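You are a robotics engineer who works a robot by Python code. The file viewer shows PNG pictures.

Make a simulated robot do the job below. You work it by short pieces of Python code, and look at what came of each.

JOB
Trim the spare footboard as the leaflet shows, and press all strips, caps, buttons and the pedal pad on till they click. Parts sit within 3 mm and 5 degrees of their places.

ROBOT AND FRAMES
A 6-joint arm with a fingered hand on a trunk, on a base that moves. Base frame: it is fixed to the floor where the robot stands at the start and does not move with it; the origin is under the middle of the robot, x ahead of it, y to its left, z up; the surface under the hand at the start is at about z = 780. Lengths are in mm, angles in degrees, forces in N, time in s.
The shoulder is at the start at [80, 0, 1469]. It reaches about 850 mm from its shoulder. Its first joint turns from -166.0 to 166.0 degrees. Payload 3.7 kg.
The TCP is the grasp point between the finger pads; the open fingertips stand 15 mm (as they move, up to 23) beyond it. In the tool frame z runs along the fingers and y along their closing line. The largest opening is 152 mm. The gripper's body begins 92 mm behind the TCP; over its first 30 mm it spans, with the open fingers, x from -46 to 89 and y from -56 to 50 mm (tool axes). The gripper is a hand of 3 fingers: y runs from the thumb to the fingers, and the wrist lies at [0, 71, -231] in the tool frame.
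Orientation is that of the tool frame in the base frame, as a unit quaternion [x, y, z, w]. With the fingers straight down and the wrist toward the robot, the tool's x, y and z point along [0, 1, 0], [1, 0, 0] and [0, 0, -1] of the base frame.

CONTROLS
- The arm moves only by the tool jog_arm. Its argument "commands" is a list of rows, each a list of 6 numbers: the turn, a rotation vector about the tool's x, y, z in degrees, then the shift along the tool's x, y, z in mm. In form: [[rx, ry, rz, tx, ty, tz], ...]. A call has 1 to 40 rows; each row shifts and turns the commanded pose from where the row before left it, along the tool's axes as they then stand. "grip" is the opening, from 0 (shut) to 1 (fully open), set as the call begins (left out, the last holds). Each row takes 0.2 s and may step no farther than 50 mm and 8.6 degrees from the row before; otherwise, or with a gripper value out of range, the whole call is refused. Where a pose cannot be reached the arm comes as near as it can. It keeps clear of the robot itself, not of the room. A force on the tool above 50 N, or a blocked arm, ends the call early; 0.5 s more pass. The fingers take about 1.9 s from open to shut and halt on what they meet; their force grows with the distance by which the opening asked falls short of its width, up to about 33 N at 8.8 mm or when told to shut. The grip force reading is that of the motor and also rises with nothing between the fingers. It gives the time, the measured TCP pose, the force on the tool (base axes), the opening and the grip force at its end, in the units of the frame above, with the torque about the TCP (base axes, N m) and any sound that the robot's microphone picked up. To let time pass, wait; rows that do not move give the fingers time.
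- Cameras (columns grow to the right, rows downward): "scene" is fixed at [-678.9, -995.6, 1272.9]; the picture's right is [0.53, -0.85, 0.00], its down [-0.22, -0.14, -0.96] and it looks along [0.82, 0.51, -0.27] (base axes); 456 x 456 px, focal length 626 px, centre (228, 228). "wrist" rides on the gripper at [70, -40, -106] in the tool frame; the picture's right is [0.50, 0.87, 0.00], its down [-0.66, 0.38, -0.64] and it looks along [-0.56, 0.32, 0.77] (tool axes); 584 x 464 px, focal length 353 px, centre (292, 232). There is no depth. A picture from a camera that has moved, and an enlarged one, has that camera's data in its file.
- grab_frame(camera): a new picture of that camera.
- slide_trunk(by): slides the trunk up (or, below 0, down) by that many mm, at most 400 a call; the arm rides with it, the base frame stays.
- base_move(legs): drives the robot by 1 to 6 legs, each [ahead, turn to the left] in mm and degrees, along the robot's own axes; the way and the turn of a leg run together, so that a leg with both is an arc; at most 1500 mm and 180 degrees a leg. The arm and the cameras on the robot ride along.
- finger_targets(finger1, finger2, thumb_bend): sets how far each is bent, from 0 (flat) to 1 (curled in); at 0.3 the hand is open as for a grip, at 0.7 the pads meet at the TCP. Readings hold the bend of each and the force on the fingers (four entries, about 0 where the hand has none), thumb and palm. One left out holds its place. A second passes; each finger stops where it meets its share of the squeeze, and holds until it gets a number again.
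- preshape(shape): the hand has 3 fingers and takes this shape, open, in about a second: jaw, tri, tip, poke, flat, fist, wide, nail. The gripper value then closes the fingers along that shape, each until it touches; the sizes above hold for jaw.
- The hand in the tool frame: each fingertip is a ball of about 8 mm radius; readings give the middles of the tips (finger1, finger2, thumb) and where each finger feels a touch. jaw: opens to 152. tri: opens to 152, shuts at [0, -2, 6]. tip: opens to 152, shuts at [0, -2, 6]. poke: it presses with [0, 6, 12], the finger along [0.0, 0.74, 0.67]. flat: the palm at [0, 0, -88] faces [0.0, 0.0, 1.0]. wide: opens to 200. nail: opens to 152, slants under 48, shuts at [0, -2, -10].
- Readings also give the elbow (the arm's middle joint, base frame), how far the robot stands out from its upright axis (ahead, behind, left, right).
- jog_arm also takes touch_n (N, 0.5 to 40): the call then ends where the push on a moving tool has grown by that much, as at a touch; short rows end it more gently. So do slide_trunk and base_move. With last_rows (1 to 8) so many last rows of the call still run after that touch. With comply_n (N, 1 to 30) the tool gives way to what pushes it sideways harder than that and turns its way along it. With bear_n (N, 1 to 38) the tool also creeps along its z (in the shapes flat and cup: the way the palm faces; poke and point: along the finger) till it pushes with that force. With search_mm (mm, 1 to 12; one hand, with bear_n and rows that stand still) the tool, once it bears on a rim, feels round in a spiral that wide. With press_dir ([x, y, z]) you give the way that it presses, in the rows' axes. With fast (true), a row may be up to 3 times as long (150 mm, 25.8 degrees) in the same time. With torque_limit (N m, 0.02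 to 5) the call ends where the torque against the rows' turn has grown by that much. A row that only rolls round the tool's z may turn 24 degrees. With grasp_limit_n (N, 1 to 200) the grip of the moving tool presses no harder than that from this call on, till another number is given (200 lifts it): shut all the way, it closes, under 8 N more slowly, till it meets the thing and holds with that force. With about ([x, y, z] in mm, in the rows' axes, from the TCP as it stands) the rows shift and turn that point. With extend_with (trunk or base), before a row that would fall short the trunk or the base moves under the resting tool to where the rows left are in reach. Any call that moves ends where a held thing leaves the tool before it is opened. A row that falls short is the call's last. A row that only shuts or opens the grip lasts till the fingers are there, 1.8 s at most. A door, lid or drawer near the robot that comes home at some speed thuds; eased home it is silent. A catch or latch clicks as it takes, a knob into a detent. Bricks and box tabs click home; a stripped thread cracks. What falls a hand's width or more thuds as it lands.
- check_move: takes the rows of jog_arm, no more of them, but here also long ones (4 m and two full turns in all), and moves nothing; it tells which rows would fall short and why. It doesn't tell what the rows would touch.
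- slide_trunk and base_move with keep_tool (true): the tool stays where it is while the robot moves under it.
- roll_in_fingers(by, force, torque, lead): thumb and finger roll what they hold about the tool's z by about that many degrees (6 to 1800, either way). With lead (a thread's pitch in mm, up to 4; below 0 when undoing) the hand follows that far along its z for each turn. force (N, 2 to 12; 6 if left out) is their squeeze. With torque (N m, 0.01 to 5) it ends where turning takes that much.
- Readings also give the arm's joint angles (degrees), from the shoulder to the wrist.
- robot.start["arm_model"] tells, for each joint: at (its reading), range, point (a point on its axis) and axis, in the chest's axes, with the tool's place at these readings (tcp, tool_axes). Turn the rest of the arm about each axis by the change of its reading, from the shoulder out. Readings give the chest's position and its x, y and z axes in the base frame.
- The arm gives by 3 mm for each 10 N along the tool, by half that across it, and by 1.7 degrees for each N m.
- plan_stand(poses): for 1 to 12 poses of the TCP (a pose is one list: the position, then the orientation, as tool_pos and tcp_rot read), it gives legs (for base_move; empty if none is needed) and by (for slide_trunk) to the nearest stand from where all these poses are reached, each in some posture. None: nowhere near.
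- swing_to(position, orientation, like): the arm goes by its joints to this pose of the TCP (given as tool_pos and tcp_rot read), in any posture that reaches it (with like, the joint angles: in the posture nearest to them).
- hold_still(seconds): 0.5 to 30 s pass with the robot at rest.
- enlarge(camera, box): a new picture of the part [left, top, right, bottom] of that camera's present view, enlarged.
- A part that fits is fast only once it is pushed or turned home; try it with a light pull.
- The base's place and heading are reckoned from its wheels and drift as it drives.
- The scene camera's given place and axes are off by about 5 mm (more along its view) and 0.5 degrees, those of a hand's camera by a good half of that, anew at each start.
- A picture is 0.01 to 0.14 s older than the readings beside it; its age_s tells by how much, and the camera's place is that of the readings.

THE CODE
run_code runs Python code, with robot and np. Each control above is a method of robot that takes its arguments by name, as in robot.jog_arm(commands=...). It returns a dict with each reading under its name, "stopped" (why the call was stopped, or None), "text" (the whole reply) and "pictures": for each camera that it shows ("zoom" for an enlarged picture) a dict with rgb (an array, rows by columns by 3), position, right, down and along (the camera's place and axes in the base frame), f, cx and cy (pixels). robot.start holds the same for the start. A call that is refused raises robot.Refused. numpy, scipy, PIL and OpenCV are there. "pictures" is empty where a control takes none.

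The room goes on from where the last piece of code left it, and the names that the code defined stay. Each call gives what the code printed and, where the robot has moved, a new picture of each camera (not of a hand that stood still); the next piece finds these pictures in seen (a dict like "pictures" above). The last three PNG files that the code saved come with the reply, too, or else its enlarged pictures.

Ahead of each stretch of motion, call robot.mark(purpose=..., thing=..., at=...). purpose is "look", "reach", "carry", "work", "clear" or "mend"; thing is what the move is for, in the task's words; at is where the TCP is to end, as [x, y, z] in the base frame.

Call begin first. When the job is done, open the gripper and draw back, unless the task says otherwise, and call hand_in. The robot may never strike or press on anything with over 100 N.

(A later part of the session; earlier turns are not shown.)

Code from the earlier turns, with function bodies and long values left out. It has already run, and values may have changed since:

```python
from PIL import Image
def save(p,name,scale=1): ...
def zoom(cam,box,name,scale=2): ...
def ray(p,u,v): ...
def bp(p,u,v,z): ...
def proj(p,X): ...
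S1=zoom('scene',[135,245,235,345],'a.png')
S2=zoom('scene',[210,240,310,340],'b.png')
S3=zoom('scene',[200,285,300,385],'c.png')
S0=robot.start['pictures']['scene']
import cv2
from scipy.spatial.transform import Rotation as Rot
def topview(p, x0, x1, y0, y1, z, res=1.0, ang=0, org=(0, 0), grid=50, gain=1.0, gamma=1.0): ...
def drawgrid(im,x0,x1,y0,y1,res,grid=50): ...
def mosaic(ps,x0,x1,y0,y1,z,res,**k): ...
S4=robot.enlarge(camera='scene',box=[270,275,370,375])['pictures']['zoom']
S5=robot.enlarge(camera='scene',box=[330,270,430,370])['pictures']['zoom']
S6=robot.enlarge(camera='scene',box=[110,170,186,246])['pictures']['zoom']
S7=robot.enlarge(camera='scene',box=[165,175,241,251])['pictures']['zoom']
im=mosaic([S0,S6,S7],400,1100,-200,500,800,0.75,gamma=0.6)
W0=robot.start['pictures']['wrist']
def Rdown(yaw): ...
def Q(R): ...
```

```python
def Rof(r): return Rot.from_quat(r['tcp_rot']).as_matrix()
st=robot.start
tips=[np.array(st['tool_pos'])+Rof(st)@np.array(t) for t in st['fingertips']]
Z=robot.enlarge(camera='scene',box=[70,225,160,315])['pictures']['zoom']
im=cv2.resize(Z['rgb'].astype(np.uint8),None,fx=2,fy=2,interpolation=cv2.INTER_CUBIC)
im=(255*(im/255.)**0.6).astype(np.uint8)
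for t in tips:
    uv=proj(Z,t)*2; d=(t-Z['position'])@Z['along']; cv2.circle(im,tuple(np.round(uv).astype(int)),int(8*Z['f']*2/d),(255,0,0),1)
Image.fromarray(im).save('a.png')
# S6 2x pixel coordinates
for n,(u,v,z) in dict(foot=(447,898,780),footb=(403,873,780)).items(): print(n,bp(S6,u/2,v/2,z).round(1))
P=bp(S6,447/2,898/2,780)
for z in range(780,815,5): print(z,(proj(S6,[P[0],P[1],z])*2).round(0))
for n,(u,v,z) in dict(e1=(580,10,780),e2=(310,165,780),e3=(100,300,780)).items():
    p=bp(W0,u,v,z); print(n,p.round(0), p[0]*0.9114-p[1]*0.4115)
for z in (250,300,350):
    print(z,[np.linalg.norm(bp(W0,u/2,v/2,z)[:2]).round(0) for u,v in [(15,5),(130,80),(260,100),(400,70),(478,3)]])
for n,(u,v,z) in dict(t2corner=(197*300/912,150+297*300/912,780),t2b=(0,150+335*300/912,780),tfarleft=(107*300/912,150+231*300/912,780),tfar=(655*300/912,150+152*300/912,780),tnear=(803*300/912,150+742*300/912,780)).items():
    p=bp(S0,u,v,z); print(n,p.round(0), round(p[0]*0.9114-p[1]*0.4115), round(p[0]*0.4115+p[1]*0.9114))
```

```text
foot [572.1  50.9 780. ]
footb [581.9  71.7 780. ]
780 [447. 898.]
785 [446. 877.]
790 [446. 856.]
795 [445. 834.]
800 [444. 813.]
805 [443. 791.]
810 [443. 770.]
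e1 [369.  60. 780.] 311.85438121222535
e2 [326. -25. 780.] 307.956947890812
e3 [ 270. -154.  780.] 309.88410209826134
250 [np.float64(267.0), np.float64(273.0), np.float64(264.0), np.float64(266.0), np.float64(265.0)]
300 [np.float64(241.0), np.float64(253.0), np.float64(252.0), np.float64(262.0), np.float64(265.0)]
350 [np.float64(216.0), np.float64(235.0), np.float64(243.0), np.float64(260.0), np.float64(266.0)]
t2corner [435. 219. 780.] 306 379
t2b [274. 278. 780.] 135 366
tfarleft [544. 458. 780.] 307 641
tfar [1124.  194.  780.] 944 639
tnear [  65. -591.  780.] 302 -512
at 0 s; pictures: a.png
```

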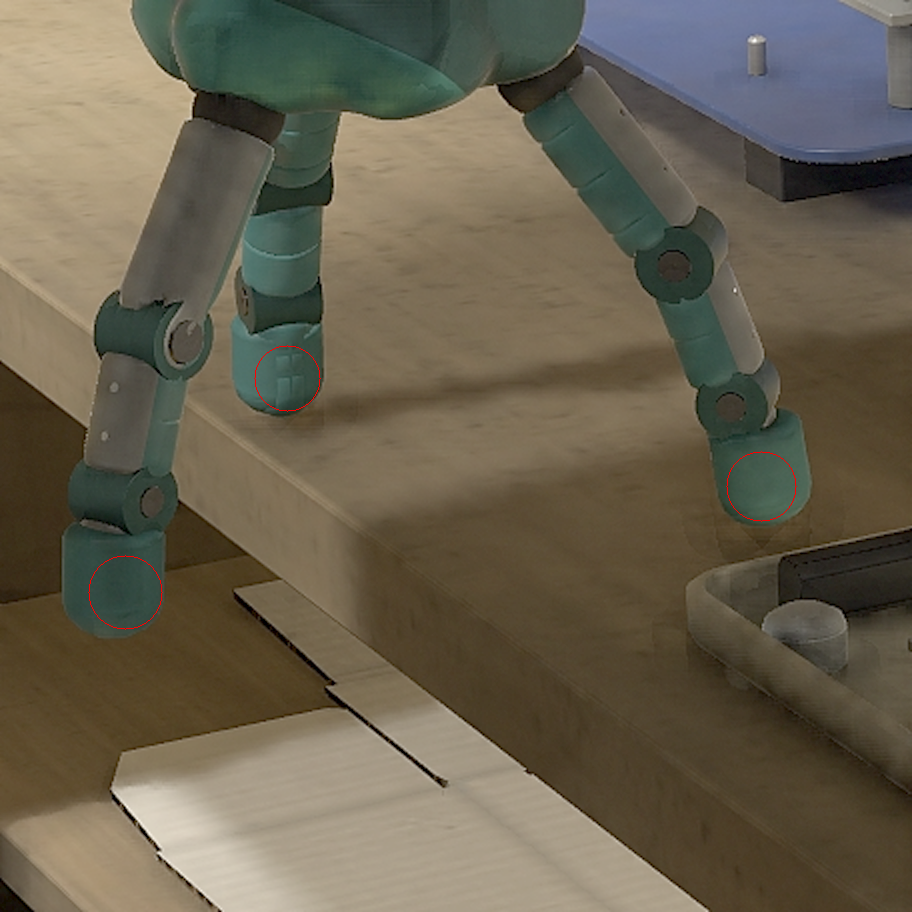

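```python
from scipy.optimize import least_squares
AM=robot.start['arm_model']
JA=np.array(AM['at']); JP=np.array(AM['point']); JX=np.array(AM['axis']); JR=np.array(AM['range'])
ACT=[0,1,3,4,5,6]
def fk(q,full=False):
    R=np.eye(3); t=np.zeros(3); pts=[]
    for i in range(7):
        pts.append(R@JP[i]+t)
        if i==2: continue
        Ri=Rot.from_rotvec(JX[i]/np.linalg.norm(JX[i])*np.radians(q[i]-JA[i])).as_matrix()
        t=t+R@(JP[i]-Ri@JP[i]); R=R@Ri
    P=R@np.array(AM['tcp'])+t; Rt=R@np.array(AM['tool_axes']).T
    return (P,Rt,pts) if full else (P,Rt)
def ik(P,R,q0,chest):
    cp,cR=chest; Pc=cR.T@(np.array(P)-cp); Rc=cR.T@R
    def f(x):
        q=np.zeros(7); q[ACT]=x; p,r=fk(q)
        return np.r_[p-Pc, 200*Rot.from_matrix(r@Rc.T).as_rotvec()]
    x0=np.clip(np.array(q0,float)[ACT],JR[ACT,0]+.01,JR[ACT,1]-.01)
    s=least_squares(f,x0,bounds=(JR[ACT,0],JR[ACT,1]),xtol=1e-5,ftol=1e-6)
    q=np.zeros(7); q[ACT]=s.x; e=np.linalg.norm(s.fun)
    return q,e,cp+cR@fk(q,True)[2][3]
def chest_of(r): return np.array(r['chest position']),np.array(r['chest axes']).T
TH=-24.3
def T2B(a,b,z=None):
    c,s=np.cos(np.radians(TH)),np.sin(np.radians(TH)); v=[c*a-s*b,s*a+c*b]
    return np.array(v if z is None else v+[z])
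def B2T(p):
    c,s=np.cos(np.radians(TH)),np.sin(np.radians(TH)); return np.array([c*p[0]+s*p[1],-s*p[0]+c*p[1]]+list(p[2:]))
def chestT(a,b,h,z): return T2B(a,b,z),Rot.from_euler('z',h+TH,degrees=True).as_matrix()
np.set_printoptions(suppress=True,precision=2,linewidth=150)
# yaw sweep
for zc in (1469,1300,1200):
    q=JA.copy(); ch=chestT(0,0,24.3,zc)
    print('zc',zc)
    for yaw in range(0,181,20):
        q,e,el=ik([450,0,930],Rdown(yaw),q,ch); print(yaw,q.round(0),round(e,1),el.round(0))
# board studs from the scene view, plate at z=798
for n,(u,v) in dict(farLongL=(597,415),farShortL=(893,450),nearLongL=(133,480),nearShortR=(416,748),post=(597,785)).items():
    print(n,B2T(bp(S6,u/2,v/2,798)).round(0))
for n,(u,v) in dict(matL=(444,417),matR=(841,595),ridgeRnear=(895,703),ridgeLnear=(213,383),ridgeLfar=(435,352)).items():
    print(n,B2T(bp(S6,u/2,v/2,813)).round(0))
for P in ([714,617],[760,536],[760,340]):
    for yaw in (120,150,170):
        print(P,yaw,robot.plan_stand(poses=[T2B(*P,815).tolist()+Q(Rdown(yaw+TH))])['text'].replace('\n',' '))
```

```text
zc 1469
0 [  -0.   49.    0.   17.    0. -115.    0.] 45.6 [ 360.    0. 1269.]
20 [  -3.   47.    0.   20.  -12. -115.  -17.] 47.3 [ 354.   15. 1261.]
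40 [  -5.   24.    0.   64.  -25. -115.  -45.] 48.5 [ 251.   13. 1171.]
60 [  -8.   18.    0.   79.  -35. -115.  -64.] 20.3 [ 218.   18. 1155.]
80 [ -10.   15.    0.   85.  -40. -111.  -81.] 0.0 [ 203.   22. 1149.]
100 [ -11.   11.    0.   91.  -41. -100.  -97.] 0.0 [ 179.   19. 1141.]
120 [ -10.    7.    0.   96.  -37.  -88. -113.] 0.0 [ 156.   14. 1134.]
140 [  -8.    3.    0.  101.  -29.  -77. -132.] 0.0 [ 136.    8. 1130.]
160 [  -5.    1.    0.  104.  -17.  -68. -154.] 0.0 [ 122.    3. 1128.]
180 [  -4.   -0.    0.  105.   -7.  -64. -172.] 17.4 [ 115.    2. 1127.]
zc 1300
0 [  -0.   -3.    0.  123.    0. -115.    0.] 178.8 [ 98.  -0. 957.]
20 [  -0.   -1.    0.  122.  -19. -115.  -35.] 170.1 [112.   0. 958.]
40 [  -4.    5.    0.  119.  -36. -115.  -65.] 145.9 [147.   4. 963.]
60 [  -8.   11.    0.  116.  -47. -115.  -88.] 111.0 [179.  13. 971.]
80 [ -10.   14.    0.  116.  -51. -115. -106.] 72.0 [198.  21. 978.]
100 [ -11.   16.    0.  117.  -49. -115. -121.] 34.5 [209.  26. 982.]
120 [ -10.   18.    0.  121.  -42. -115. -136.] 2.7 [217.  25. 986.]
140 [  -8.   15.    0.  125.  -30. -109. -150.] 0.0 [205.  18. 980.]
160 [  -5.   14.    0.  128.  -16. -104. -165.] 0.0 [195.   9. 976.]
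180 [  -2.   12.    0.  130.   -4. -102. -172.] 29.6 [188.   4. 974.]
zc 1200
0 [  -0.   -7.    0.  139.   -0. -115.   -0.] 226.8 [ 75.  -0. 857.]
20 [  -1.   -3.    0.  138.  -24. -115.  -40.] 217.7 [ 98.   0. 857.]
40 [ -12.   13.    0.  127.  -64. -115.  -89.] 189.2 [192.  23. 876.]
60 [ -16.   21.    0.  122.  -75. -115. -113.] 147.4 [229.  43. 893.]
80 [ -17.   23.    0.  123.  -71. -115. -125.] 108.4 [238.  48. 898.]
100 [ -17.   24.    0.  126.  -64. -115. -137.] 75.7 [243.  48. 901.]
120 [ -15.   24.    0.  129.  -53. -115. -149.] 51.7 [246.  43. 902.]
140 [ -11.   24.    0.  133.  -38. -115. -160.] 37.1 [248.  33. 901.]
160 [  -6.   23.    0.  137.  -20. -115. -170.] 30.3 [247.  18. 900.]
180 [   3.   23.    0.  138.    5. -115. -172.] 40.5 [247.  -9. 899.]
farLongL [713. 616. 798.]
farShortL [760. 535. 798.]
nearLongL [575. 617. 798.]
nearShortR [522. 340. 798.]
post [543. 289. 798.]
matL [648. 580. 813.]
matR [645. 358. 813.]
ridgeRnear [607. 265. 813.]
ridgeLnear [614. 650. 813.]
ridgeLfar [681. 651. 813.]
[714, 617] 120 legs: None by: None
[714, 617] 150 legs: None by: None
[714, 617] 170 legs: None by: None
[760, 536] 120 legs: None by: None
[760, 536] 150 legs: None by: None
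[760, 536] 170 legs: None by: None
[760, 340] 120 legs: None by: None
[760, 340] 150 legs: None by: None
[760, 340] 170 legs: None by: None
at 0 s; pictures: scene, wrist
```

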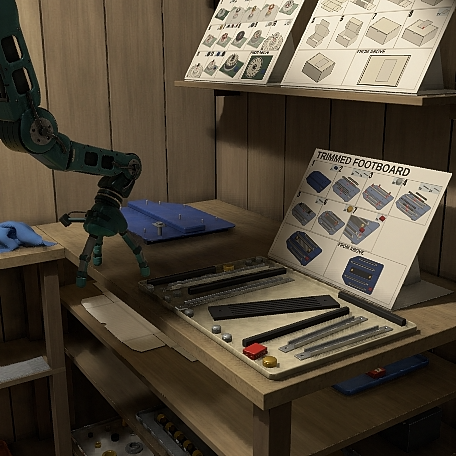

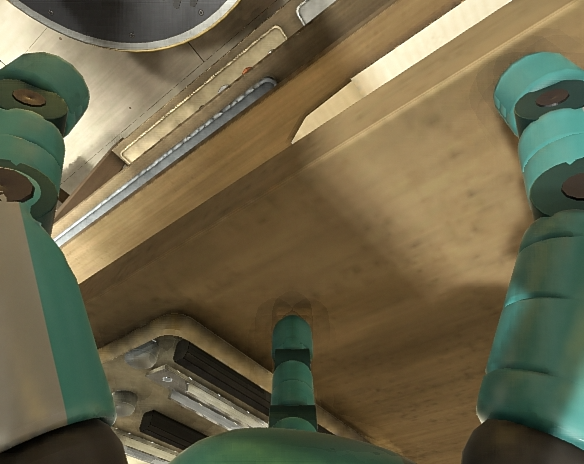

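```python
L1=343.1; L2=264.0
def fast_ik(r,dl,dz):
    # TCP at radius r from the shoulder, hand's y turned dl from 'toward the robot', shoulder dz above TCP. returns margin stuff
    y=np.array([-np.cos(np.radians(dl)),np.sin(np.radians(dl))])
    w=np.array([r,0])+71.1*y; h=230.6-dz; rho=np.linalg.norm(w); D=np.hypot(rho,h)
    if D>L1+L2-1: return None
    e=np.degrees(np.arccos(np.clip((D*D-L1*L1-L2*L2)/(2*L1*L2),-1,1)))
    if e+13.5>147: return None
    g=np.arctan2(h,rho); a2=np.arccos((D*D+L2*L2-L1*L1)/(2*D*L2)); ph=g+a2
    fa=np.r_[w/rho*np.cos(ph),np.sin(ph)]
    ax=np.r_[-y*0.644,-0.765]
    j6=np.degrees(np.arccos(fa@ax))
    a1=np.arccos((D*D+L1*L1-L2*L2)/(2*D*L1))
    return j6,dz+L1*np.sin(g-a1),L1*np.cos(g-a1)
for dz in (330,360,400,440,480,520,560,600,650):
    s='dz %d: '%dz
    for dl in (10,30,45,60,80,100,120):
        ok=[r for r in range(200,700,5) if (lambda v: v is not None and v[0]<113)(fast_ik(r,dl,dz))]
        s+=' d%d[%s]'%(dl,'%d-%d'%(ok[0],ok[-1]) if ok else '-')
    print(s)
```

```text
dz 330:  d10[300-665] d30[310-655] d45[350-645] d60[405-630] d80[480-605] d100[540-580] d120[555-555]
dz 360:  d10[285-660] d30[275-650] d45[275-640] d60[355-620] d80[450-600] d100[520-575] d120[545-550]
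dz 400:  d10[255-650] d30[245-640] d45[230-630] d60[245-610] d80[395-590] d100[485-565] d120[525-540]
dz 440:  d10[210-635] d30[200-625] d45[200-615] d60[200-600] d80[320-575] d100[445-550] d120[495-525]
dz 480:  d10[200-620] d30[200-610] d45[200-600] d60[200-580] d80[200-560] d100[385-535] d120[460-510]
dz 520:  d10[200-600] d30[200-590] d45[200-580] d60[200-560] d80[200-540] d100[295-515] d120[415-490]
dz 560:  d10[200-575] d30[200-565] d45[200-555] d60[200-540] d80[200-515] d100[200-490] d120[340-465]
dz 600:  d10[200-550] d30[200-540] d45[200-525] d60[200-510] d80[200-485] d100[200-460] d120[200-440]
dz 650:  d10[200-505] d30[200-495] d45[200-480] d60[200-465] d80[200-440] d100[200-415] d120[200-395]
at 0 s; pictures: none, as the robot has not moved
```

```python
from scipy.spatial.transform import Slerp
last=dict(robot.start)
LOG=[]
def upd(r):
    global last
    last=r; return r
def cur(): return np.array(last['tool_pos'],float),Rof(last)
def RT(yawT): return Rdown(yawT+TH)
def yawT_of(R): return np.degrees(np.arctan2(R[1,1],R[0,1]))-TH
def rows_from(poses,start=None):
    P0,R0=start if start is not None else cur(); rows=[]
    for P,R in poses:
        rows.append(np.r_[np.degrees(Rot.from_matrix(R0.T@R).as_rotvec()),R0.T@(P-P0)].tolist()); P0,R0=P,R
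    return rows
def path(way,start=None,step=45,dang=8.0,blend=40,ease=True,endstep=None):
    """way: list of (P,R); rounded corners, eased speed. returns poses"""
    P0,R0=start if start is not None else cur()
    Ps=[P0]+[np.array(w[0],float) for w in way]; Rs=[R0]+[w[1] for w in way]
    dP=[];dR=[]
    for i in range(len(Ps)-1):
        ang=np.degrees(np.linalg.norm(Rot.from_matrix(Rs[i].T@Rs[i+1]).as_rotvec()))
        n=max(2,int(max(np.linalg.norm(Ps[i+1]-Ps[i]),ang*step/dang)))
        sl=Slerp([0,1],Rot.from_matrix([Rs[i],Rs[i+1]]))
        t=np.arange(n)/n; dP+=list(Ps[i]+(Ps[i+1]-Ps[i])*t[:,None]); dR+=list(sl(t).as_quat())
    dP.append(Ps[-1]); dR.append(Rot.from_matrix(Rs[-1]).as_quat())
    dP=np.array(dP); dR=np.array(dR)
    for i in range(1,len(dR)):
        if dR[i]@dR[i-1]<0: dR[i]*=-1
    if len(way)>1 and blend>0:
        N=len(dP); sP=dP.copy(); sR=dR.copy()
        for i in range(N):
            k=min(blend//2,i,N-1-i); sP[i]=dP[i-k:i+k+1].mean(0); sR[i]=dR[i-k:i+k+1].mean(0)
        dP=sP; dR=sR/np.linalg.norm(sR,axis=1)[:,None]
    RR=Rot.from_quat(dR)
    c=np.maximum(np.linalg.norm(np.diff(dP,axis=0),axis=1)/step,np.degrees((RR[:-1].inv()*RR[1:]).magnitude())/dang)
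    s=np.r_[0,np.cumsum(c+1e-9)]; L=s[-1]
    for n in range(1,200):
        w=np.ones(n)
        if ease and n>=3:
            w[0]=0.5; w[-1]=0.3
            if n>=4: w[-2]=0.65
        if w.sum()>=L: break
    t=np.cumsum(w)/w.sum()*L; t[-1]=L
    sl=Slerp(s,RR)
    return [(np.array([np.interp(x,s,dP[:,k]) for k in range(3)]),sl(min(x,L)).as_matrix()) for x in t]
def simpath(poses,q=None,chest=None,show=False):
    q=np.array(last['joint angles']) if q is None else q; ch=chest or chest_of(last); worst=0; elz=1e9; j6=0; j7=0
    for P,R in poses:
        q,e,el=ik(P,R,q,ch); worst=max(worst,e); elz=min(elz,el[2]); j6=min(j6,q[5]); j7=max(j7,abs(q[6]))
        if show: print(B2T(P).round(0),round(yawT_of(R)),q.round(0),round(e,1),el.round(0))
    return dict(err=round(worst,1),elbow_z=round(elz),j6=round(j6),j7=round(j7),q=q)
def brief(r):
    P=np.array(r['tool_pos']); R=Rof(r)
    print('t',r['time'],'T',B2T(P).round(1),'yawT %.2f'%(yawT_of(R)%360),'tilt',(np.degrees(B2T(R[:,2])[:2])).round(2),'F',r['wrist_force'],'w',r['gripper_width'],'gf',r['grip_force'],'stop',r['stopped'])
    ex=[l for l in r['text'].split('\n') if not l.startswith(('time','tool_pos','tcp_rot','wrist_force','gripper_width','grip_force','shape','bend','elbow','trunk travel','robot x','stands out','chest','torque','joint angles','finger forces','fingertips'))]
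    if ex: print('   ',' | '.join(ex))
def hand(r=None):
    r=r or last; print('   tips',r['fingertips'],'ff',r['finger forces'],'bend',r['bend'],'q',r['joint angles'],'chest z',r['chest position'][2],'tq',r['torque'])
# first path, planned in joint space
ch=chest_of(last); q0=np.array(last['joint angles'])
qq=q0.copy()
for yaw in range(0,111,10): qq,e,el=ik(np.array(last['tool_pos'])+(T2B(530,200,905)-np.array(last['tool_pos']))*yaw/110,Rdown(yaw),qq,ch)
q1,e,el=ik(T2B(530,200,905),RT(137),qq,ch); print(q1,e)
way=[]
for t in np.linspace(0,1,9)[1:]:
    p,r=fk(q0+(q1-q0)*t); way.append((ch[0]+ch[1]@p,ch[1]@r))
    tz=[(way[-1][0]+way[-1][1]@np.array(tp)) for tp in last['fingertips']]
    print(B2T(way[-1][0]).round(0),round(yawT_of(way[-1][1])),np.degrees(np.arccos(-way[-1][1][2,2])).round(1),[B2T(x).round(0).tolist() for x in tz])
```

```text
[  -3.63   29.88    0.     55.73  -39.08  -74.46 -102.  ] 3.968040522489857e-08
[351. 119. 802.] 37 5.8 [[341.0, 202.0, 803.0], [428.0, 86.0, 798.0], [284.0, 69.0, 788.0]]
[383. 138. 811.] 50 10.2 [[354.0, 217.0, 815.0], [466.0, 124.0, 810.0], [330.0, 76.0, 790.0]]
[412. 155. 822.] 64 12.9 [[365.0, 225.0, 827.0], [495.0, 162.0, 824.0], [376.0, 83.0, 797.0]]
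[437. 171. 834.] 79 13.9 [[374.0, 226.0, 838.0], [516.0, 198.0, 840.0], [422.0, 92.0, 809.0]]
[460. 183. 849.] 94 13.1 [[385.0, 221.0, 849.0], [530.0, 229.0, 856.0], [466.0, 102.0, 825.0]]
[483. 191. 865.] 109 10.4 [[400.0, 209.0, 862.0], [538.0, 254.0, 871.0], [509.0, 114.0, 845.0]]
[506. 197. 883.] 123 6.0 [[422.0, 193.0, 878.0], [544.0, 272.0, 885.0], [551.0, 127.0, 870.0]]
code10:69: RuntimeWarning: invalid value encountered in arccos
  print(B2T(way[-1][0]).round(0),round(yawT_of(way[-1][1])),np.degrees(np.arccos(-way[-1][1][2,2])).round(1),[B2T(x).round(0).tolist() for x in tz])
[530. 200. 905.] 137 nan [[450.0, 175.0, 899.0], [549.0, 281.0, 899.0], [591.0, 142.0, 899.0]]
at 0 s; pictures: none, as the robot has not moved
```

```python
way=[]
for t in np.linspace(0,1,17)[1:]:
    bump=min(1,t*8)*(1-t)**1.2
    qq=q0+(q1-q0)*t**1.2; qq[3]+=9*bump; qq[1]-=1*bump
    p,r=fk(qq); way.append((ch[0]+ch[1]@p,ch[1]@r))
way[-1]=(T2B(530,200,905),RT(137))
poses=path(way,blend=0)
for P,R in poses:
    print(B2T(P).round(0),round(yawT_of(R)),[round((P+R@np.array(tp))[2]) for tp in last['fingertips']])
print(robot.check_move(commands=rows_from(poses))['text'])
```

```text
[331. 106. 805.] 26 [802, 802, 795]
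[364. 120. 820.] 31 [821, 821, 801]
[383. 131. 825.] 38 [828, 828, 802]
[399. 141. 828.] 46 [832, 833, 803]
[413. 150. 832.] 54 [836, 838, 804]
[425. 159. 836.] 62 [840, 843, 808]
[437. 167. 841.] 70 [843, 849, 812]
[448. 175. 846.] 78 [847, 855, 817]
[458. 181. 851.] 86 [851, 861, 824]
[468. 186. 857.] 94 [856, 867, 832]
[478. 190. 863.] 101 [860, 873, 840]
[488. 194. 870.] 109 [866, 878, 850]
[498. 196. 878.] 116 [872, 883, 861]
[508. 198. 886.] 123 [880, 888, 873]
[519. 199. 895.] 130 [889, 894, 886]
[527. 200. 902.] 135 [896, 898, 895]
[530. 200. 905.] 137 [899, 899, 899]
every row is in reach
fingertips at the last pose, as now bent (base frame): [[483.0, -25.0, 899.0], [617.0, 31.0, 899.0], [599.0, -113.0, 899.0]]
at 0 s; pictures: scene, wrist
```

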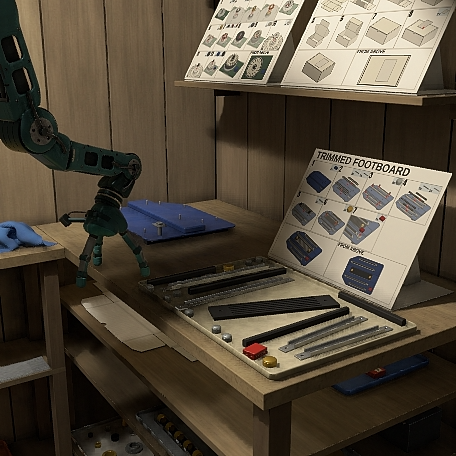

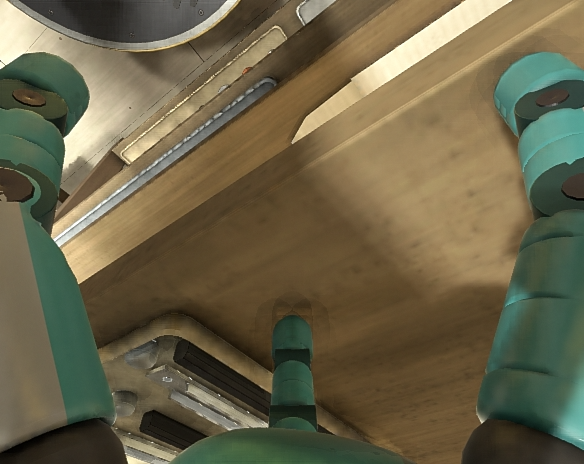

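```python
PICS=[]
def keep(r,tag):
    for cam in ('wrist',):
        if cam in r.get('pictures',{}):
            p=dict(r['pictures'][cam]); p['tcp']=np.array(r['tool_pos']); p['R']=Rof(r); p['tag']=tag; p['tips']=r['fingertips']; p['q']=r['joint angles']; PICS.append(p); return p
def jog(rows,tag=None,**k):
    r=upd(robot.jog_arm(commands=rows,**k)); brief(r)
    if tag: keep(r,tag)
    return r
keep(robot.start,'start')
robot.mark(purpose='reach',thing='footboard',at=T2B(630,322,815).tolist())
r=jog(rows_from(poses),grip=0.8,tag='over1'); hand()
r=upd(robot.slide_trunk(by=-250,keep_tool=True)); brief(r); hand()
```

```text
t 3.9 T [531.1 200.8 905.4] yawT 136.79 tilt [-0.12 -0.23] F [1.1, -0.3, 0.8] w 119.3 gf 0.1 stop None
    joints allow a turn about the tool's z of: [40.0, -50.0]
   tips [[59.9, 33.7, 5.4], [-60.1, 34.0, 6.6], [0.2, -69.2, 5.9]] ff [0.0, 0.0, 0.1, 0.0, 0.1, 0.0] bend [0.38, 0.38, 0.39] q [-3.7, 30.4, 0.0, 54.9, -39.3, -74.4, -101.6] chest z 1470.5 tq [0.0, 0.02, 0.03]
t 8.1 T [531.3 200.7 905.9] yawT 136.78 tilt [-0.16  0.03] F [-0.5, 0.0, 0.0] w 119.3 gf 0.0 stop None
   tips [[59.9, 33.7, 5.4], [-60.1, 34.0, 6.6], [0.2, -69.2, 5.9]] ff [0.0, 0.1, 0.0, 0.0, 0.0, 0.1] bend [0.38, 0.38, 0.39] q [-3.6, 40.2, 0.0, 93.6, -41.0, -112.4, -132.4] chest z 1219.2 tq [0.0, 0.0, -0.02]
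at 8 s; pictures: scene, wrist
```

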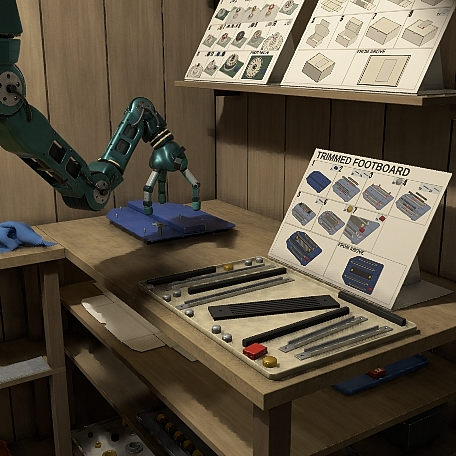

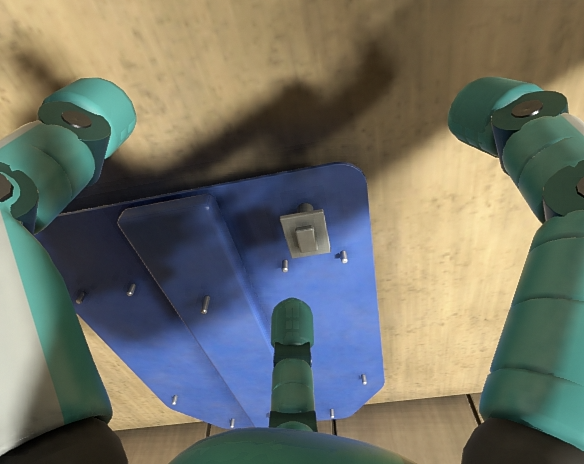

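```python
def tv(p,a0,a1,b0,b1,z,res,name=None,grid=50,gamma=0.8,gain=1.0):
    ps=p if isinstance(p,list) else [p]
    im=mosaic(ps,a0,a1,b0,b1,z,res,ang=TH,gamma=gamma,gain=gain); im=drawgrid(im,a0,a1,b0,b1,res,grid)
    if name: Image.fromarray(im).save(name)
    return im
def wz(box):
    z=dict(robot.enlarge(camera='wrist',box=box)['pictures']['zoom']); z['tcp'],z['R']=cur(); return z
def wtiles(n=2):
    out=[]; W,H=584,464
    for i in range(n):
        for j in range(n):
            w=W/n*1.1;h=H/n*1.1; x=(W-w)*i/(n-1); y=(H-h)*j/(n-1)
            out.append(wz([int(x),int(y),int(x+w),int(y+h)]))
    return out
Z1=wz([60,150,400,440]); print(Z1['rgb'].shape,Z1['f']); save(Z1,'a.png',2)
tv(Z1,470,810,220,680,798,0.5,'b.png')
```

```text
(464, 584, 3) 565.2
at 8 s; pictures: a.png, b.png
```

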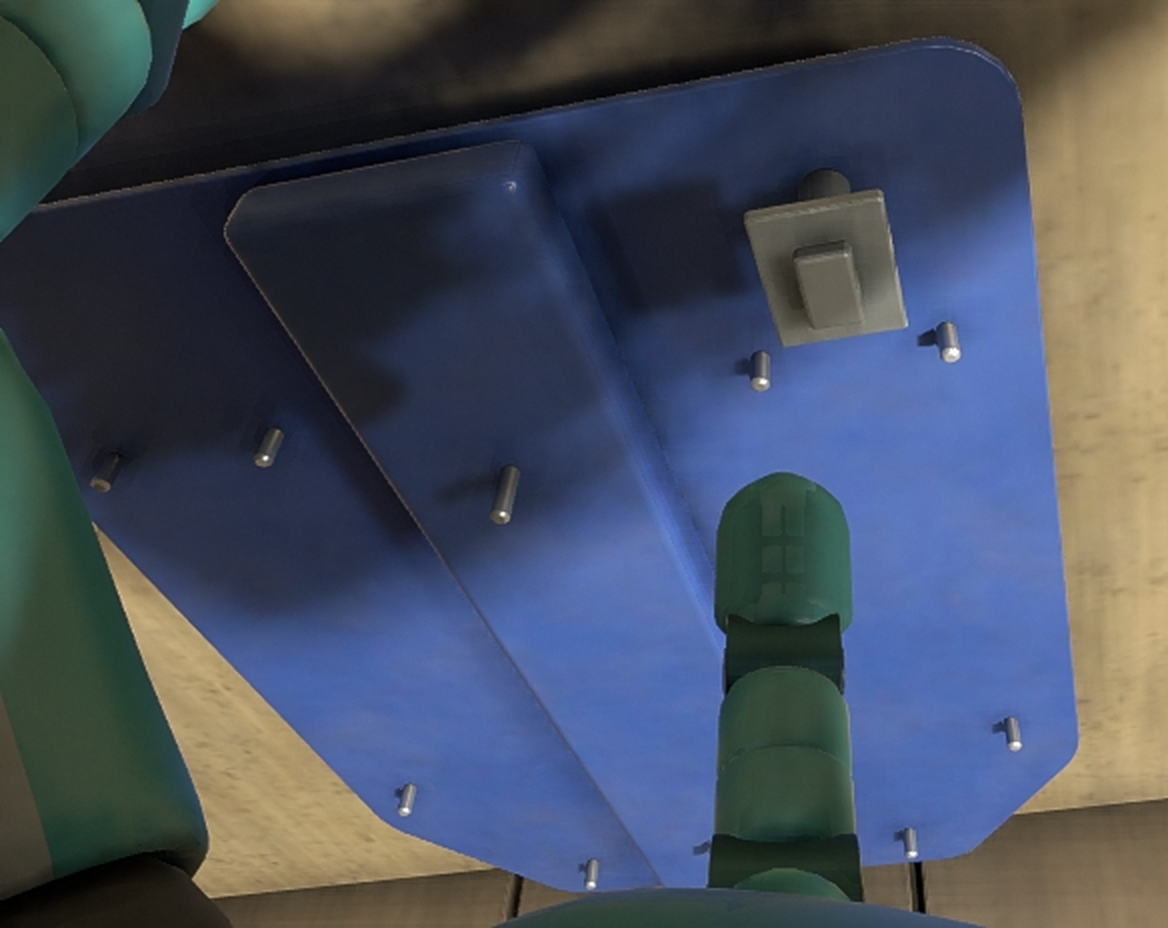

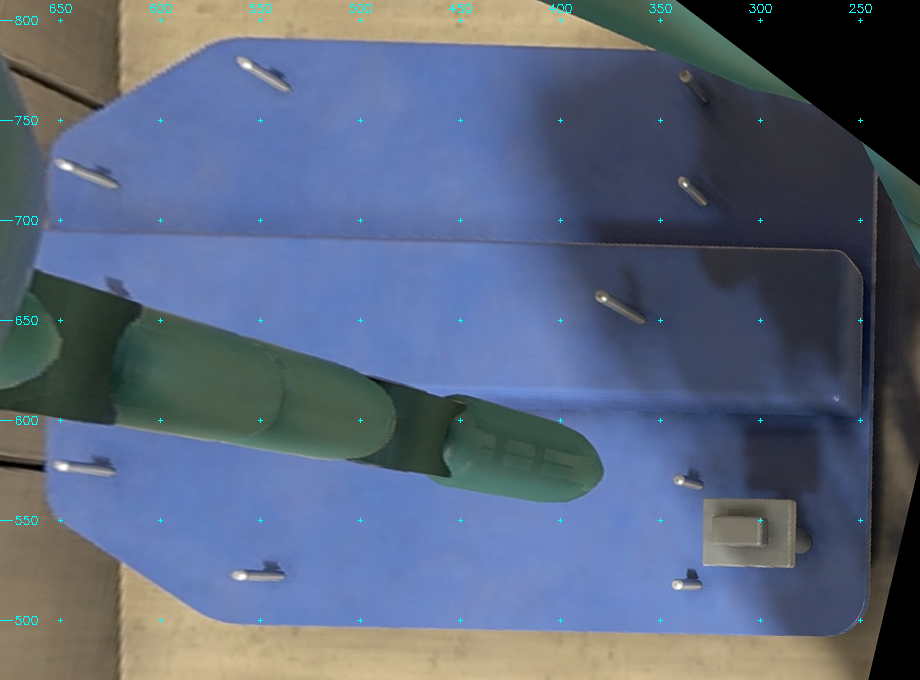

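```python
def tri(obs):
    A=np.zeros((3,3)); b=np.zeros(3); rs=[]
    for p,u,v in obs:
        o,d=ray(p,u,v); M=np.eye(3)-np.outer(d,d); A+=M; b+=M@o; rs.append((o,M))
    X=np.linalg.solve(A,b); return X,[round(float(np.linalg.norm(M@(X-o))),2) for o,M in rs]
for n,(a,b) in dict(farLongL=((597,413),(593,862)),farShortL=((893,448),(410,789)),nearLongL=((133,478),(909,832)),nearShortR=((416,746),(945,328)),matR=((841,593),(510,471)),matRtop=((841,532),(500,517)),nearShortRtop=((416,704),(951,353))).items():
    X,e=tri([(S6,a[0]/2,a[1]/2),(Z1,b[0]/2,b[1]/2)]); print(n,B2T(X).round(1),e)
for z in (798,802,806,810):
    print(z,[B2T(bp(Z1,u/2,v/2,z)).round(1)[:2].tolist() for u,v in [(593,862),(275,434),(410,789),(114,458),(909,832),(760,356),(1011,722),(945,328)]])
```

```text
farLongL [722.2 634.4 793.6] [0.25, 0.25]
farShortL [766.  541.3 797.1] [2.26, 2.26]
nearLongL [574.6 618.2 799.8] [1.71, 1.71]
nearShortR [517.4 328.8 801.4] [0.77, 0.77]
matR [635.3 336.5 819.6] [1.84, 1.84]
matRtop [635.3 336.3 834.7] [1.6, 1.6]
nearShortRtop [517.  327.4 811.8] [0.63, 0.63]
798 [[718.1, 623.8], [709.8, 328.7], [767.3, 539.3], [760.7, 327.4], [574.8, 626.3], [567.7, 330.2], [522.2, 541.4], [518.1, 331.3]]
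802 [[714.3, 614.5], [706.1, 324.9], [762.6, 531.5], [756.1, 323.6], [573.7, 617.0], [566.7, 326.3], [522.0, 533.6], [518.0, 327.5]]
806 [[710.5, 605.2], [702.5, 321.1], [757.9, 523.8], [751.5, 319.8], [572.5, 607.6], [565.6, 322.5], [521.8, 525.8], [517.9, 323.6]]
810 [[706.7, 595.8], [698.8, 317.2], [753.1, 516.0], [746.9, 316.0], [571.4, 598.3], [564.6, 318.6], [521.7, 518.0], [517.8, 319.7]]
at 8 s; pictures: none, as the robot has not moved
```

```python
def go(way,tag=None,check=True,step=45,dang=8.0,blend=40,**k):
    poses=path(way,step=step,dang=dang,blend=blend)
    if check:
        s=simpath(poses)
        if s['err']>1.5 or s['elbow_z']<870: print('SIM',s); raise RuntimeError('path not ok')
    rows=rows_from(poses); assert len(rows)<=40,len(rows)
    return jog(rows,tag=tag,**k)
Z1['tag']='over1z'; PICS.append(Z1)
r=go([(T2B(612,330,880),RT(175)),(T2B(621,342,858),RT(178.7))],tag='ridgehover'); hand()
tv(PICS[-1],500,760,230,520,802,0.4,'a.png')
```

```text
t 9.9 T [619.9 342.3 858.5] yawT 178.98 tilt [-0.03 -0.25] F [0.5, 0.4, -0.5] w 119.3 gf 0.1 stop None
    joints allow a turn about the tool's z of: [20.0, -20.0]
   tips [[59.6, 35.5, 6.2], [-60.1, 34.0, 6.6], [0.2, -69.2, 5.9]] ff [0.0, 0.0, 0.1, 0.0, 0.0, 0.0] bend [0.38, 0.38, 0.39] q [-8.9, 57.4, 0.0, 45.2, -22.7, -69.6, -144.3] chest z 1219.4 tq [0.02, 0.01, -0.02]
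at 10 s; pictures: scene, wrist, a.png
```

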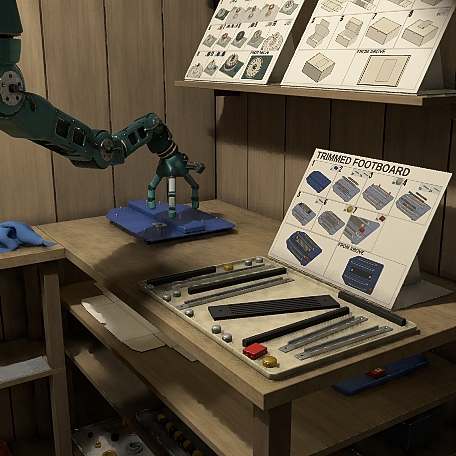

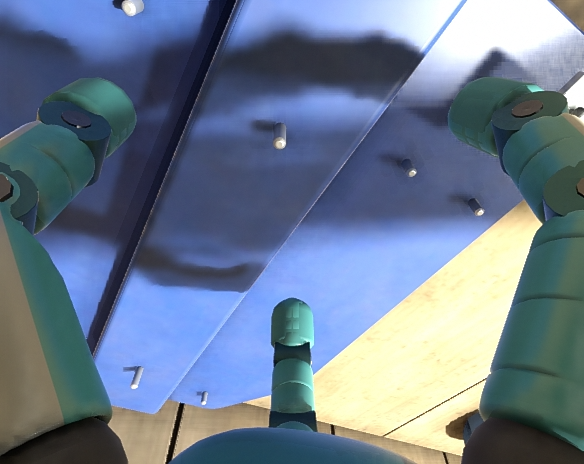

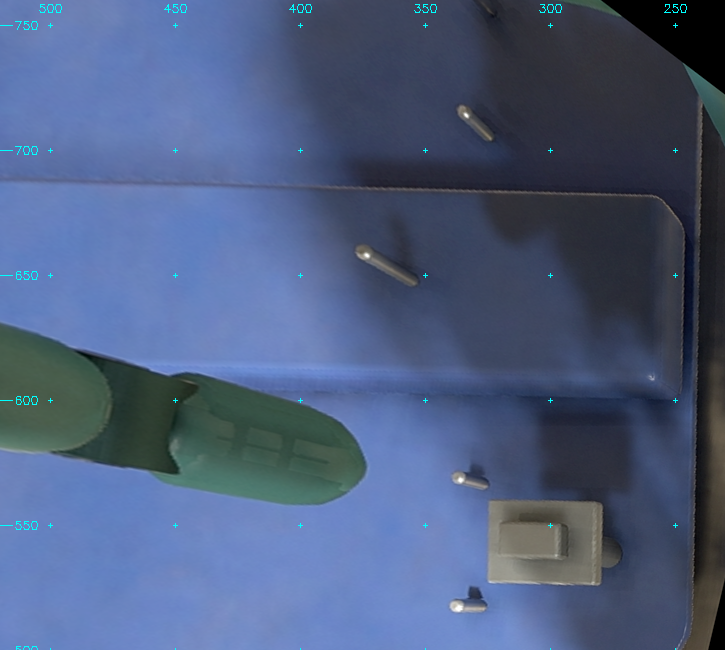

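```python
def snap(tag):
    r=robot.grab_frame(camera='wrist'); p=dict(r['pictures']['wrist'])
    p['tcp'],p['R']=cur(); p['tag']=tag; p['tips']=last['fingertips']; p['q']=last['joint angles']; PICS.append(p); return p
def jog(rows,tag=None,**k):
    r=upd(robot.jog_arm(commands=rows,**k)); brief(r)
    if tag: snap(tag)
    return r
r=robot.grab_frame(camera='wrist'); print(r['text'])
p=snap('ridgehover')
print(p['R'].T@(p['position']-p['tcp']), p['R'].T@p['along'], p['R'].T@p['right'])
q=PICS[0]; print(q['R'].T@(q['position']-q['tcp']), q['R'].T@q['along'], q['R'].T@q['right'])
tv(p,500,760,230,520,802,0.4,'a.png')
for n,(a,b) in dict(matRtop=((279.5,145),(500,517)),nearShortRtop=((479,211),(951,353)),nearLongRtop=((412,173),(760,382)),farLongRtop=((131,7),(264,460))).items():
    X,e=tri([(p,a[0],a[1]),(Z1,b[0]/2,b[1]/2)]); print(n,B2T(X).round(1),e)
```

```text
taken
[  68.    -40.53 -104.92] [-0.56  0.32  0.76] [0.5  0.87 0.  ]
[  70.85  -39.95 -107.24] [-0.56  0.32  0.77] [ 0.5   0.87 -0.  ]
matRtop [633.6 329.8 839.3] [0.23, 0.23]
nearShortRtop [517.8 324.  813.6] [0.8, 0.8]
nearLongRtop [565.7 322.6 814.8] [0.24, 0.24]
farLongRtop [699.1 317.8 818.5] [0.03, 0.03]
at 10 s; pictures: a.png
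```

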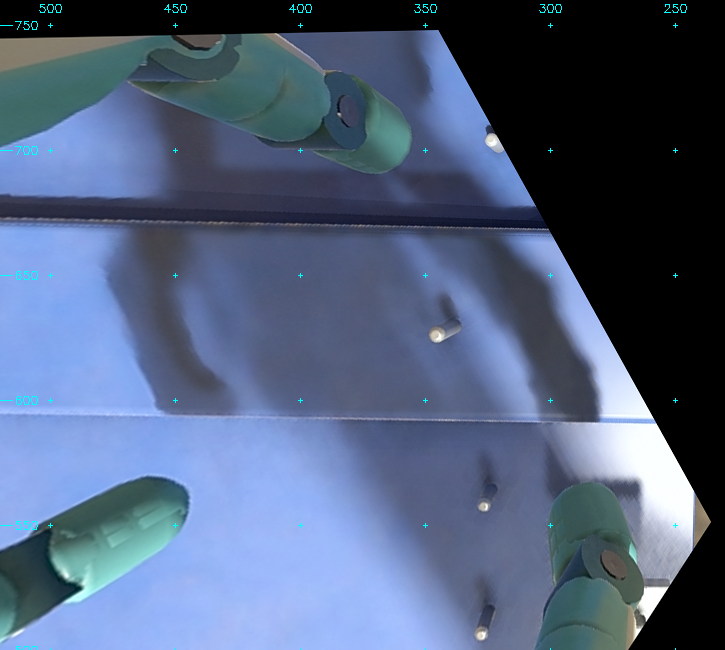

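```python
for i in range(2):
    r=upd(robot.hold_still(seconds=0.5)); brief(r); print(r['tool_pos'],r['tcp_rot'],r['joint angles'],r['chest position'],r['robot x, y, heading'])
    p=snap('ridgehover'); print(p['position'],p['R'].T@(p['position']-p['tcp']), (p['R'].T@p['along']).round(4).tolist(), (p['R'].T@p['right']).round(4).tolist())
    ch=chest_of(r); a,b=fk(np.array(r['joint angles'])); print('fk',ch[0]+ch[1]@a)
```

```text
t 10.4 T [619.9 342.  858.3] yawT 178.98 tilt [ 0.1  -0.06] F [0.0, 0.1, -0.8] w 119.3 gf 0.1 stop None
    mean force: [-0.11, -0.06, 0.03]
[705.7, 56.6, 858.3] [-0.535, 0.845, -0.001, 0.0] [-8.8, 57.2, 0.0, 45.7, -22.8, -69.7, -144.2] [0.3, -0.2, 1219.4] [-1.3, -2.8, 0.2]
[713.1 -22.5 964.9] [  68.45  -40.7  -106.46] [-0.5585, 0.3227, 0.7642] [0.4995, 0.8663, -0.0007]
fk [707.57  55.99 856.93]
t 10.9 T [619.8 341.9 858.3] yawT 178.98 tilt [ 0.1  -0.06] F [-0.5, 0.3, 0.1] w 119.3 gf 0.1 stop None
    mean force: [0.15, -0.4, 0.06]
[705.6, 56.5, 858.3] [-0.535, 0.845, -0.001, 0.0] [-8.8, 57.2, 0.0, 45.7, -22.8, -69.7, -144.2] [0.2, -0.2, 1219.4] [-1.3, -2.8, 0.2]
[713.  -22.6 964.9] [  68.45  -40.7  -106.46] [-0.5584, 0.3227, 0.7643] [0.4994, 0.8663, -0.0008]
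fk [707.47  55.99 856.93]
at 11 s; pictures: scene, wrist
```

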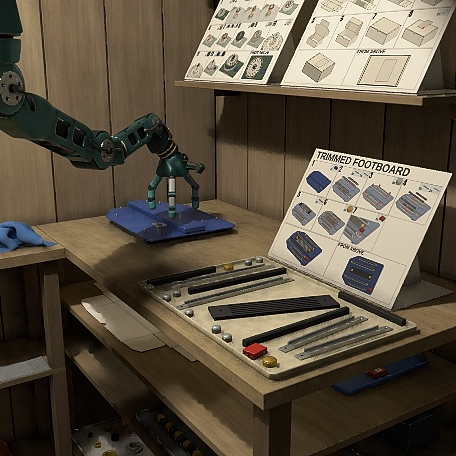

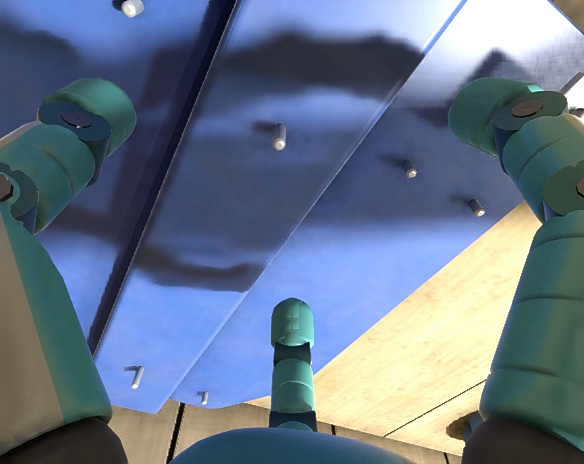

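```python
def tool_shift(dB):
    return (cur()[1].T@np.array(dB,float)).tolist()
def lin(dB,step=8):
    d=np.array(dB,float); n=max(1,int(np.ceil(np.linalg.norm(d)/step)))
    return [[0,0,0]+tool_shift(d/n)]*n
print(robot.check_move(commands=lin([0,0,-46],50))['text'])
r=jog(lin([0,0,-26],13)+lin([0,0,-18],2.5),touch_n=3); hand()
```

```text
every row is in reach
fingertips at the last pose, as now bent (base frame): [[649.0, 17.0, 806.0], [701.0, 125.0, 806.0], [768.0, 27.0, 806.0]]
t 14.2 T [620.5 343.1 818.9] yawT 178.98 tilt [0. 0.] F [-1.0, 0.4, 0.3] w 122.2 gf 0.0 stop stopped in row 10: the force on the tool changed by as much as was asked; the commanded pose now lies on the row's line, as far along as the tool got
    touch: [-, [-63.8, 37.2, 14.6], -] | joints allow a turn about the tool's z of: [10.0, -20.0] | stopped in row 10: the force on the tool changed by as much as was asked; the commanded pose now lies on the row's line, as far along as the tool got
   tips [[59.6, 35.5, 6.2], [-59.1, 35.6, 7.3], [0.2, -69.2, 5.9]] ff [0.0, 0.8, 0.1, 0.1, 0.0, 0.0] bend [0.38, 0.38, 0.38] q [-8.8, 57.1, 0.0, 37.7, -24.1, -62.2, -140.7] chest z 1219.3 tq [0.08, -0.01, -0.02]
at 14 s; pictures: scene, wrist
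```

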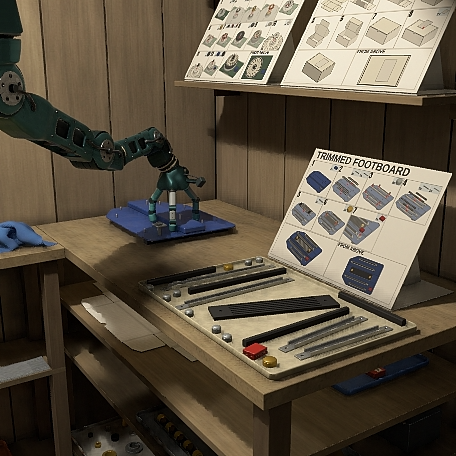

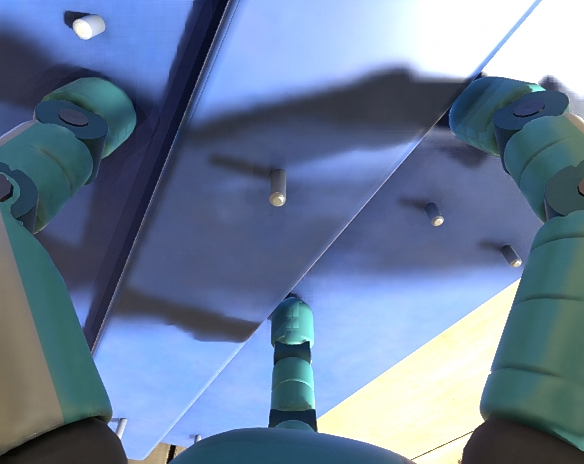

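```python
r=jog([[0,0,0,0,0,-1.5]]+[[0]*6]*5,grip=0.5,grasp_limit_n=25); hand()
```

```text
t 15.9 T [614.7 341.4 819.2] yawT 178.72 tilt [-0.13 -0.19] F [-10.4, 2.6, 1.0] w 85.0 gf 25.0 stop None
    mean force: [-4.17, 1.11, 1.01] | touch: [[37.8, 17.1, 6.0], [-37.8, 17.1, 6.3], [-0.7, -53.0, 6.3]] | joints allow a turn about the tool's z of: [10.0, -20.0]
   tips [[37.1, 21.8, 5.3], [-37.6, 21.9, 4.8], [0.1, -58.1, 6.2]] ff [20.5, 18.8, 0.0, 0.0, 29.4, 0.0] bend [0.52, 0.51, 0.44] q [-9.0, 56.4, 0.0, 39.0, -24.2, -63.2, -140.8] chest z 1218.9 tq [0.0, -0.06, -0.12]
at 16 s; pictures: scene, wrist
```

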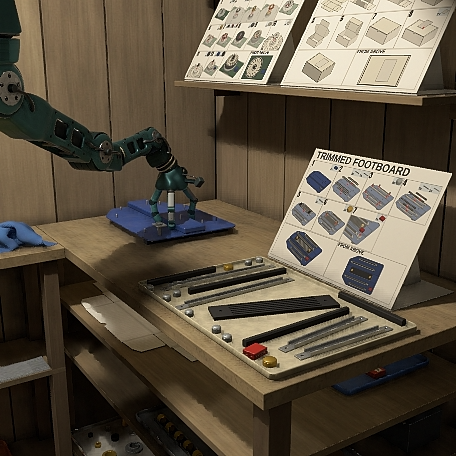

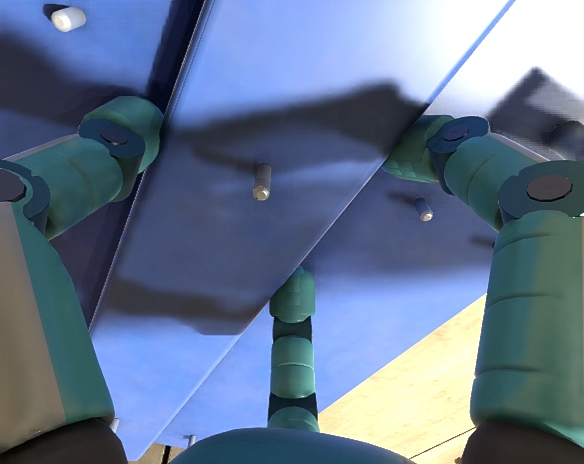

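```python
SB0=robot.enlarge(camera='scene',box=[165,175,241,251])['pictures']['zoom']
robot.mark(purpose='carry',thing='footboard',at=T2B(440,152,820).tolist())
d=T2B(-175,-190,0); u=d/np.linalg.norm(d)
r=jog(lin(u*30,5),touch_n=28); hand()
SB1=robot.enlarge(camera='scene',box=[165,175,241,251])['pictures']['zoom']
Image.fromarray(np.hstack([SB0['rgb'],SB1['rgb']]).astype(np.uint8)).save('a.png')
```

```text
t 17.6 T [603.4 329.5 820.3] yawT 179.80 tilt [0.34 0.74] F [15.4, 9.4, -0.4] w 78.4 gf 11.2 stop None
    touch: [[27.9, 10.8, 4.1], [-25.6, 9.6, 2.3], [0.1, -60.1, 3.4]] | joints allow a turn about the tool's z of: [40.0, -20.0]
   tips [[28.2, 16.4, 3.7], [-25.7, 15.4, 2.4], [-0.4, -65.4, 5.1]] ff [12.4, 3.1, 0.1, 0.0, 25.7, 0.1] bend [0.58, 0.59, 0.43] q [-8.2, 48.4, 0.0, 56.2, -21.3, -70.0, -146.0] chest z 1218.6 tq [0.15, -0.03, 0.39]
at 18 s; pictures: scene, wrist, a.png
```

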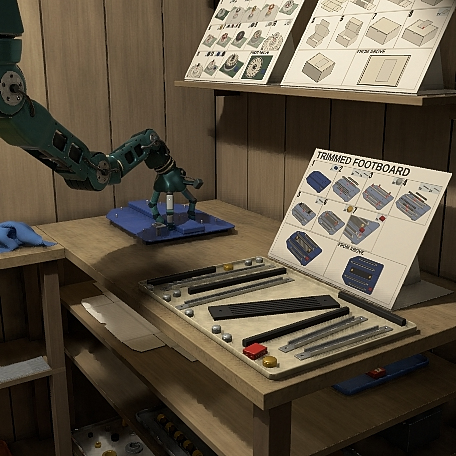

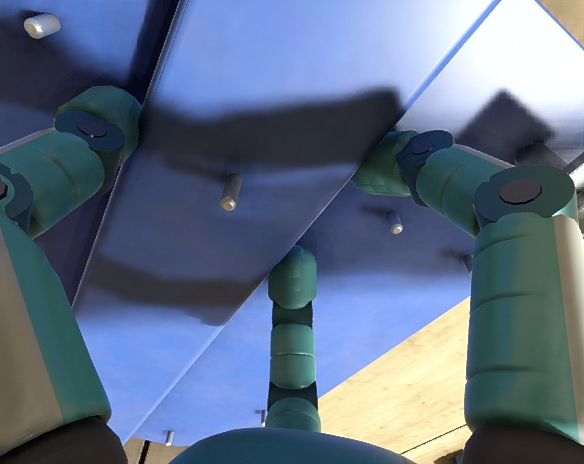

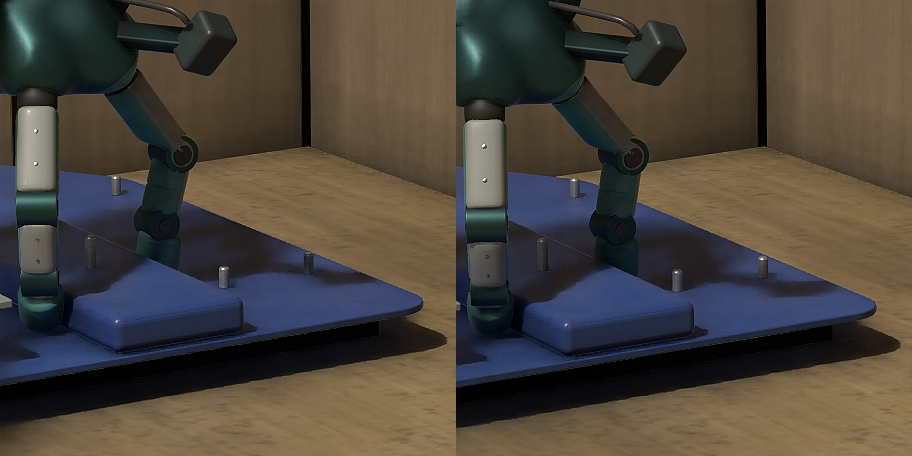

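```python
d=T2B(-25,-90,0)
r=jog([[0,0,0,0,0,1.5],[0]*6]+lin(d,10),grip=0.3,grasp_limit_n=33,tag='drag1'); hand()
tv(PICS[-1],480,720,130,480,821,0.5,'a.png')
```

```text
t 20.4 T [574.4 238.5 817.8] yawT 179.39 tilt [0.18 0.7 ] F [10.3, 10.7, 0.3] w 73.2 gf 33.1 stop None
    touch: [[19.0, 6.1, 6.7], [-15.7, 3.9, 4.8], [-0.1, -64.5, -0.4]] | joints allow a turn about the tool's z of: [100.0, -10.0]
   tips [[19.9, 11.0, 1.6], [-17.1, 9.8, 0.1], [-0.5, -69.9, 3.5]] ff [30.7, 16.3, 0.0, 0.0, 49.8, 0.1] bend [0.64, 0.67, 0.43] q [-0.9, 35.2, 0.0, 82.0, -16.0, -80.1, -156.4] chest z 1218.3 tq [0.13, 0.01, 0.11]
at 20 s; pictures: scene, wrist, a.png
```

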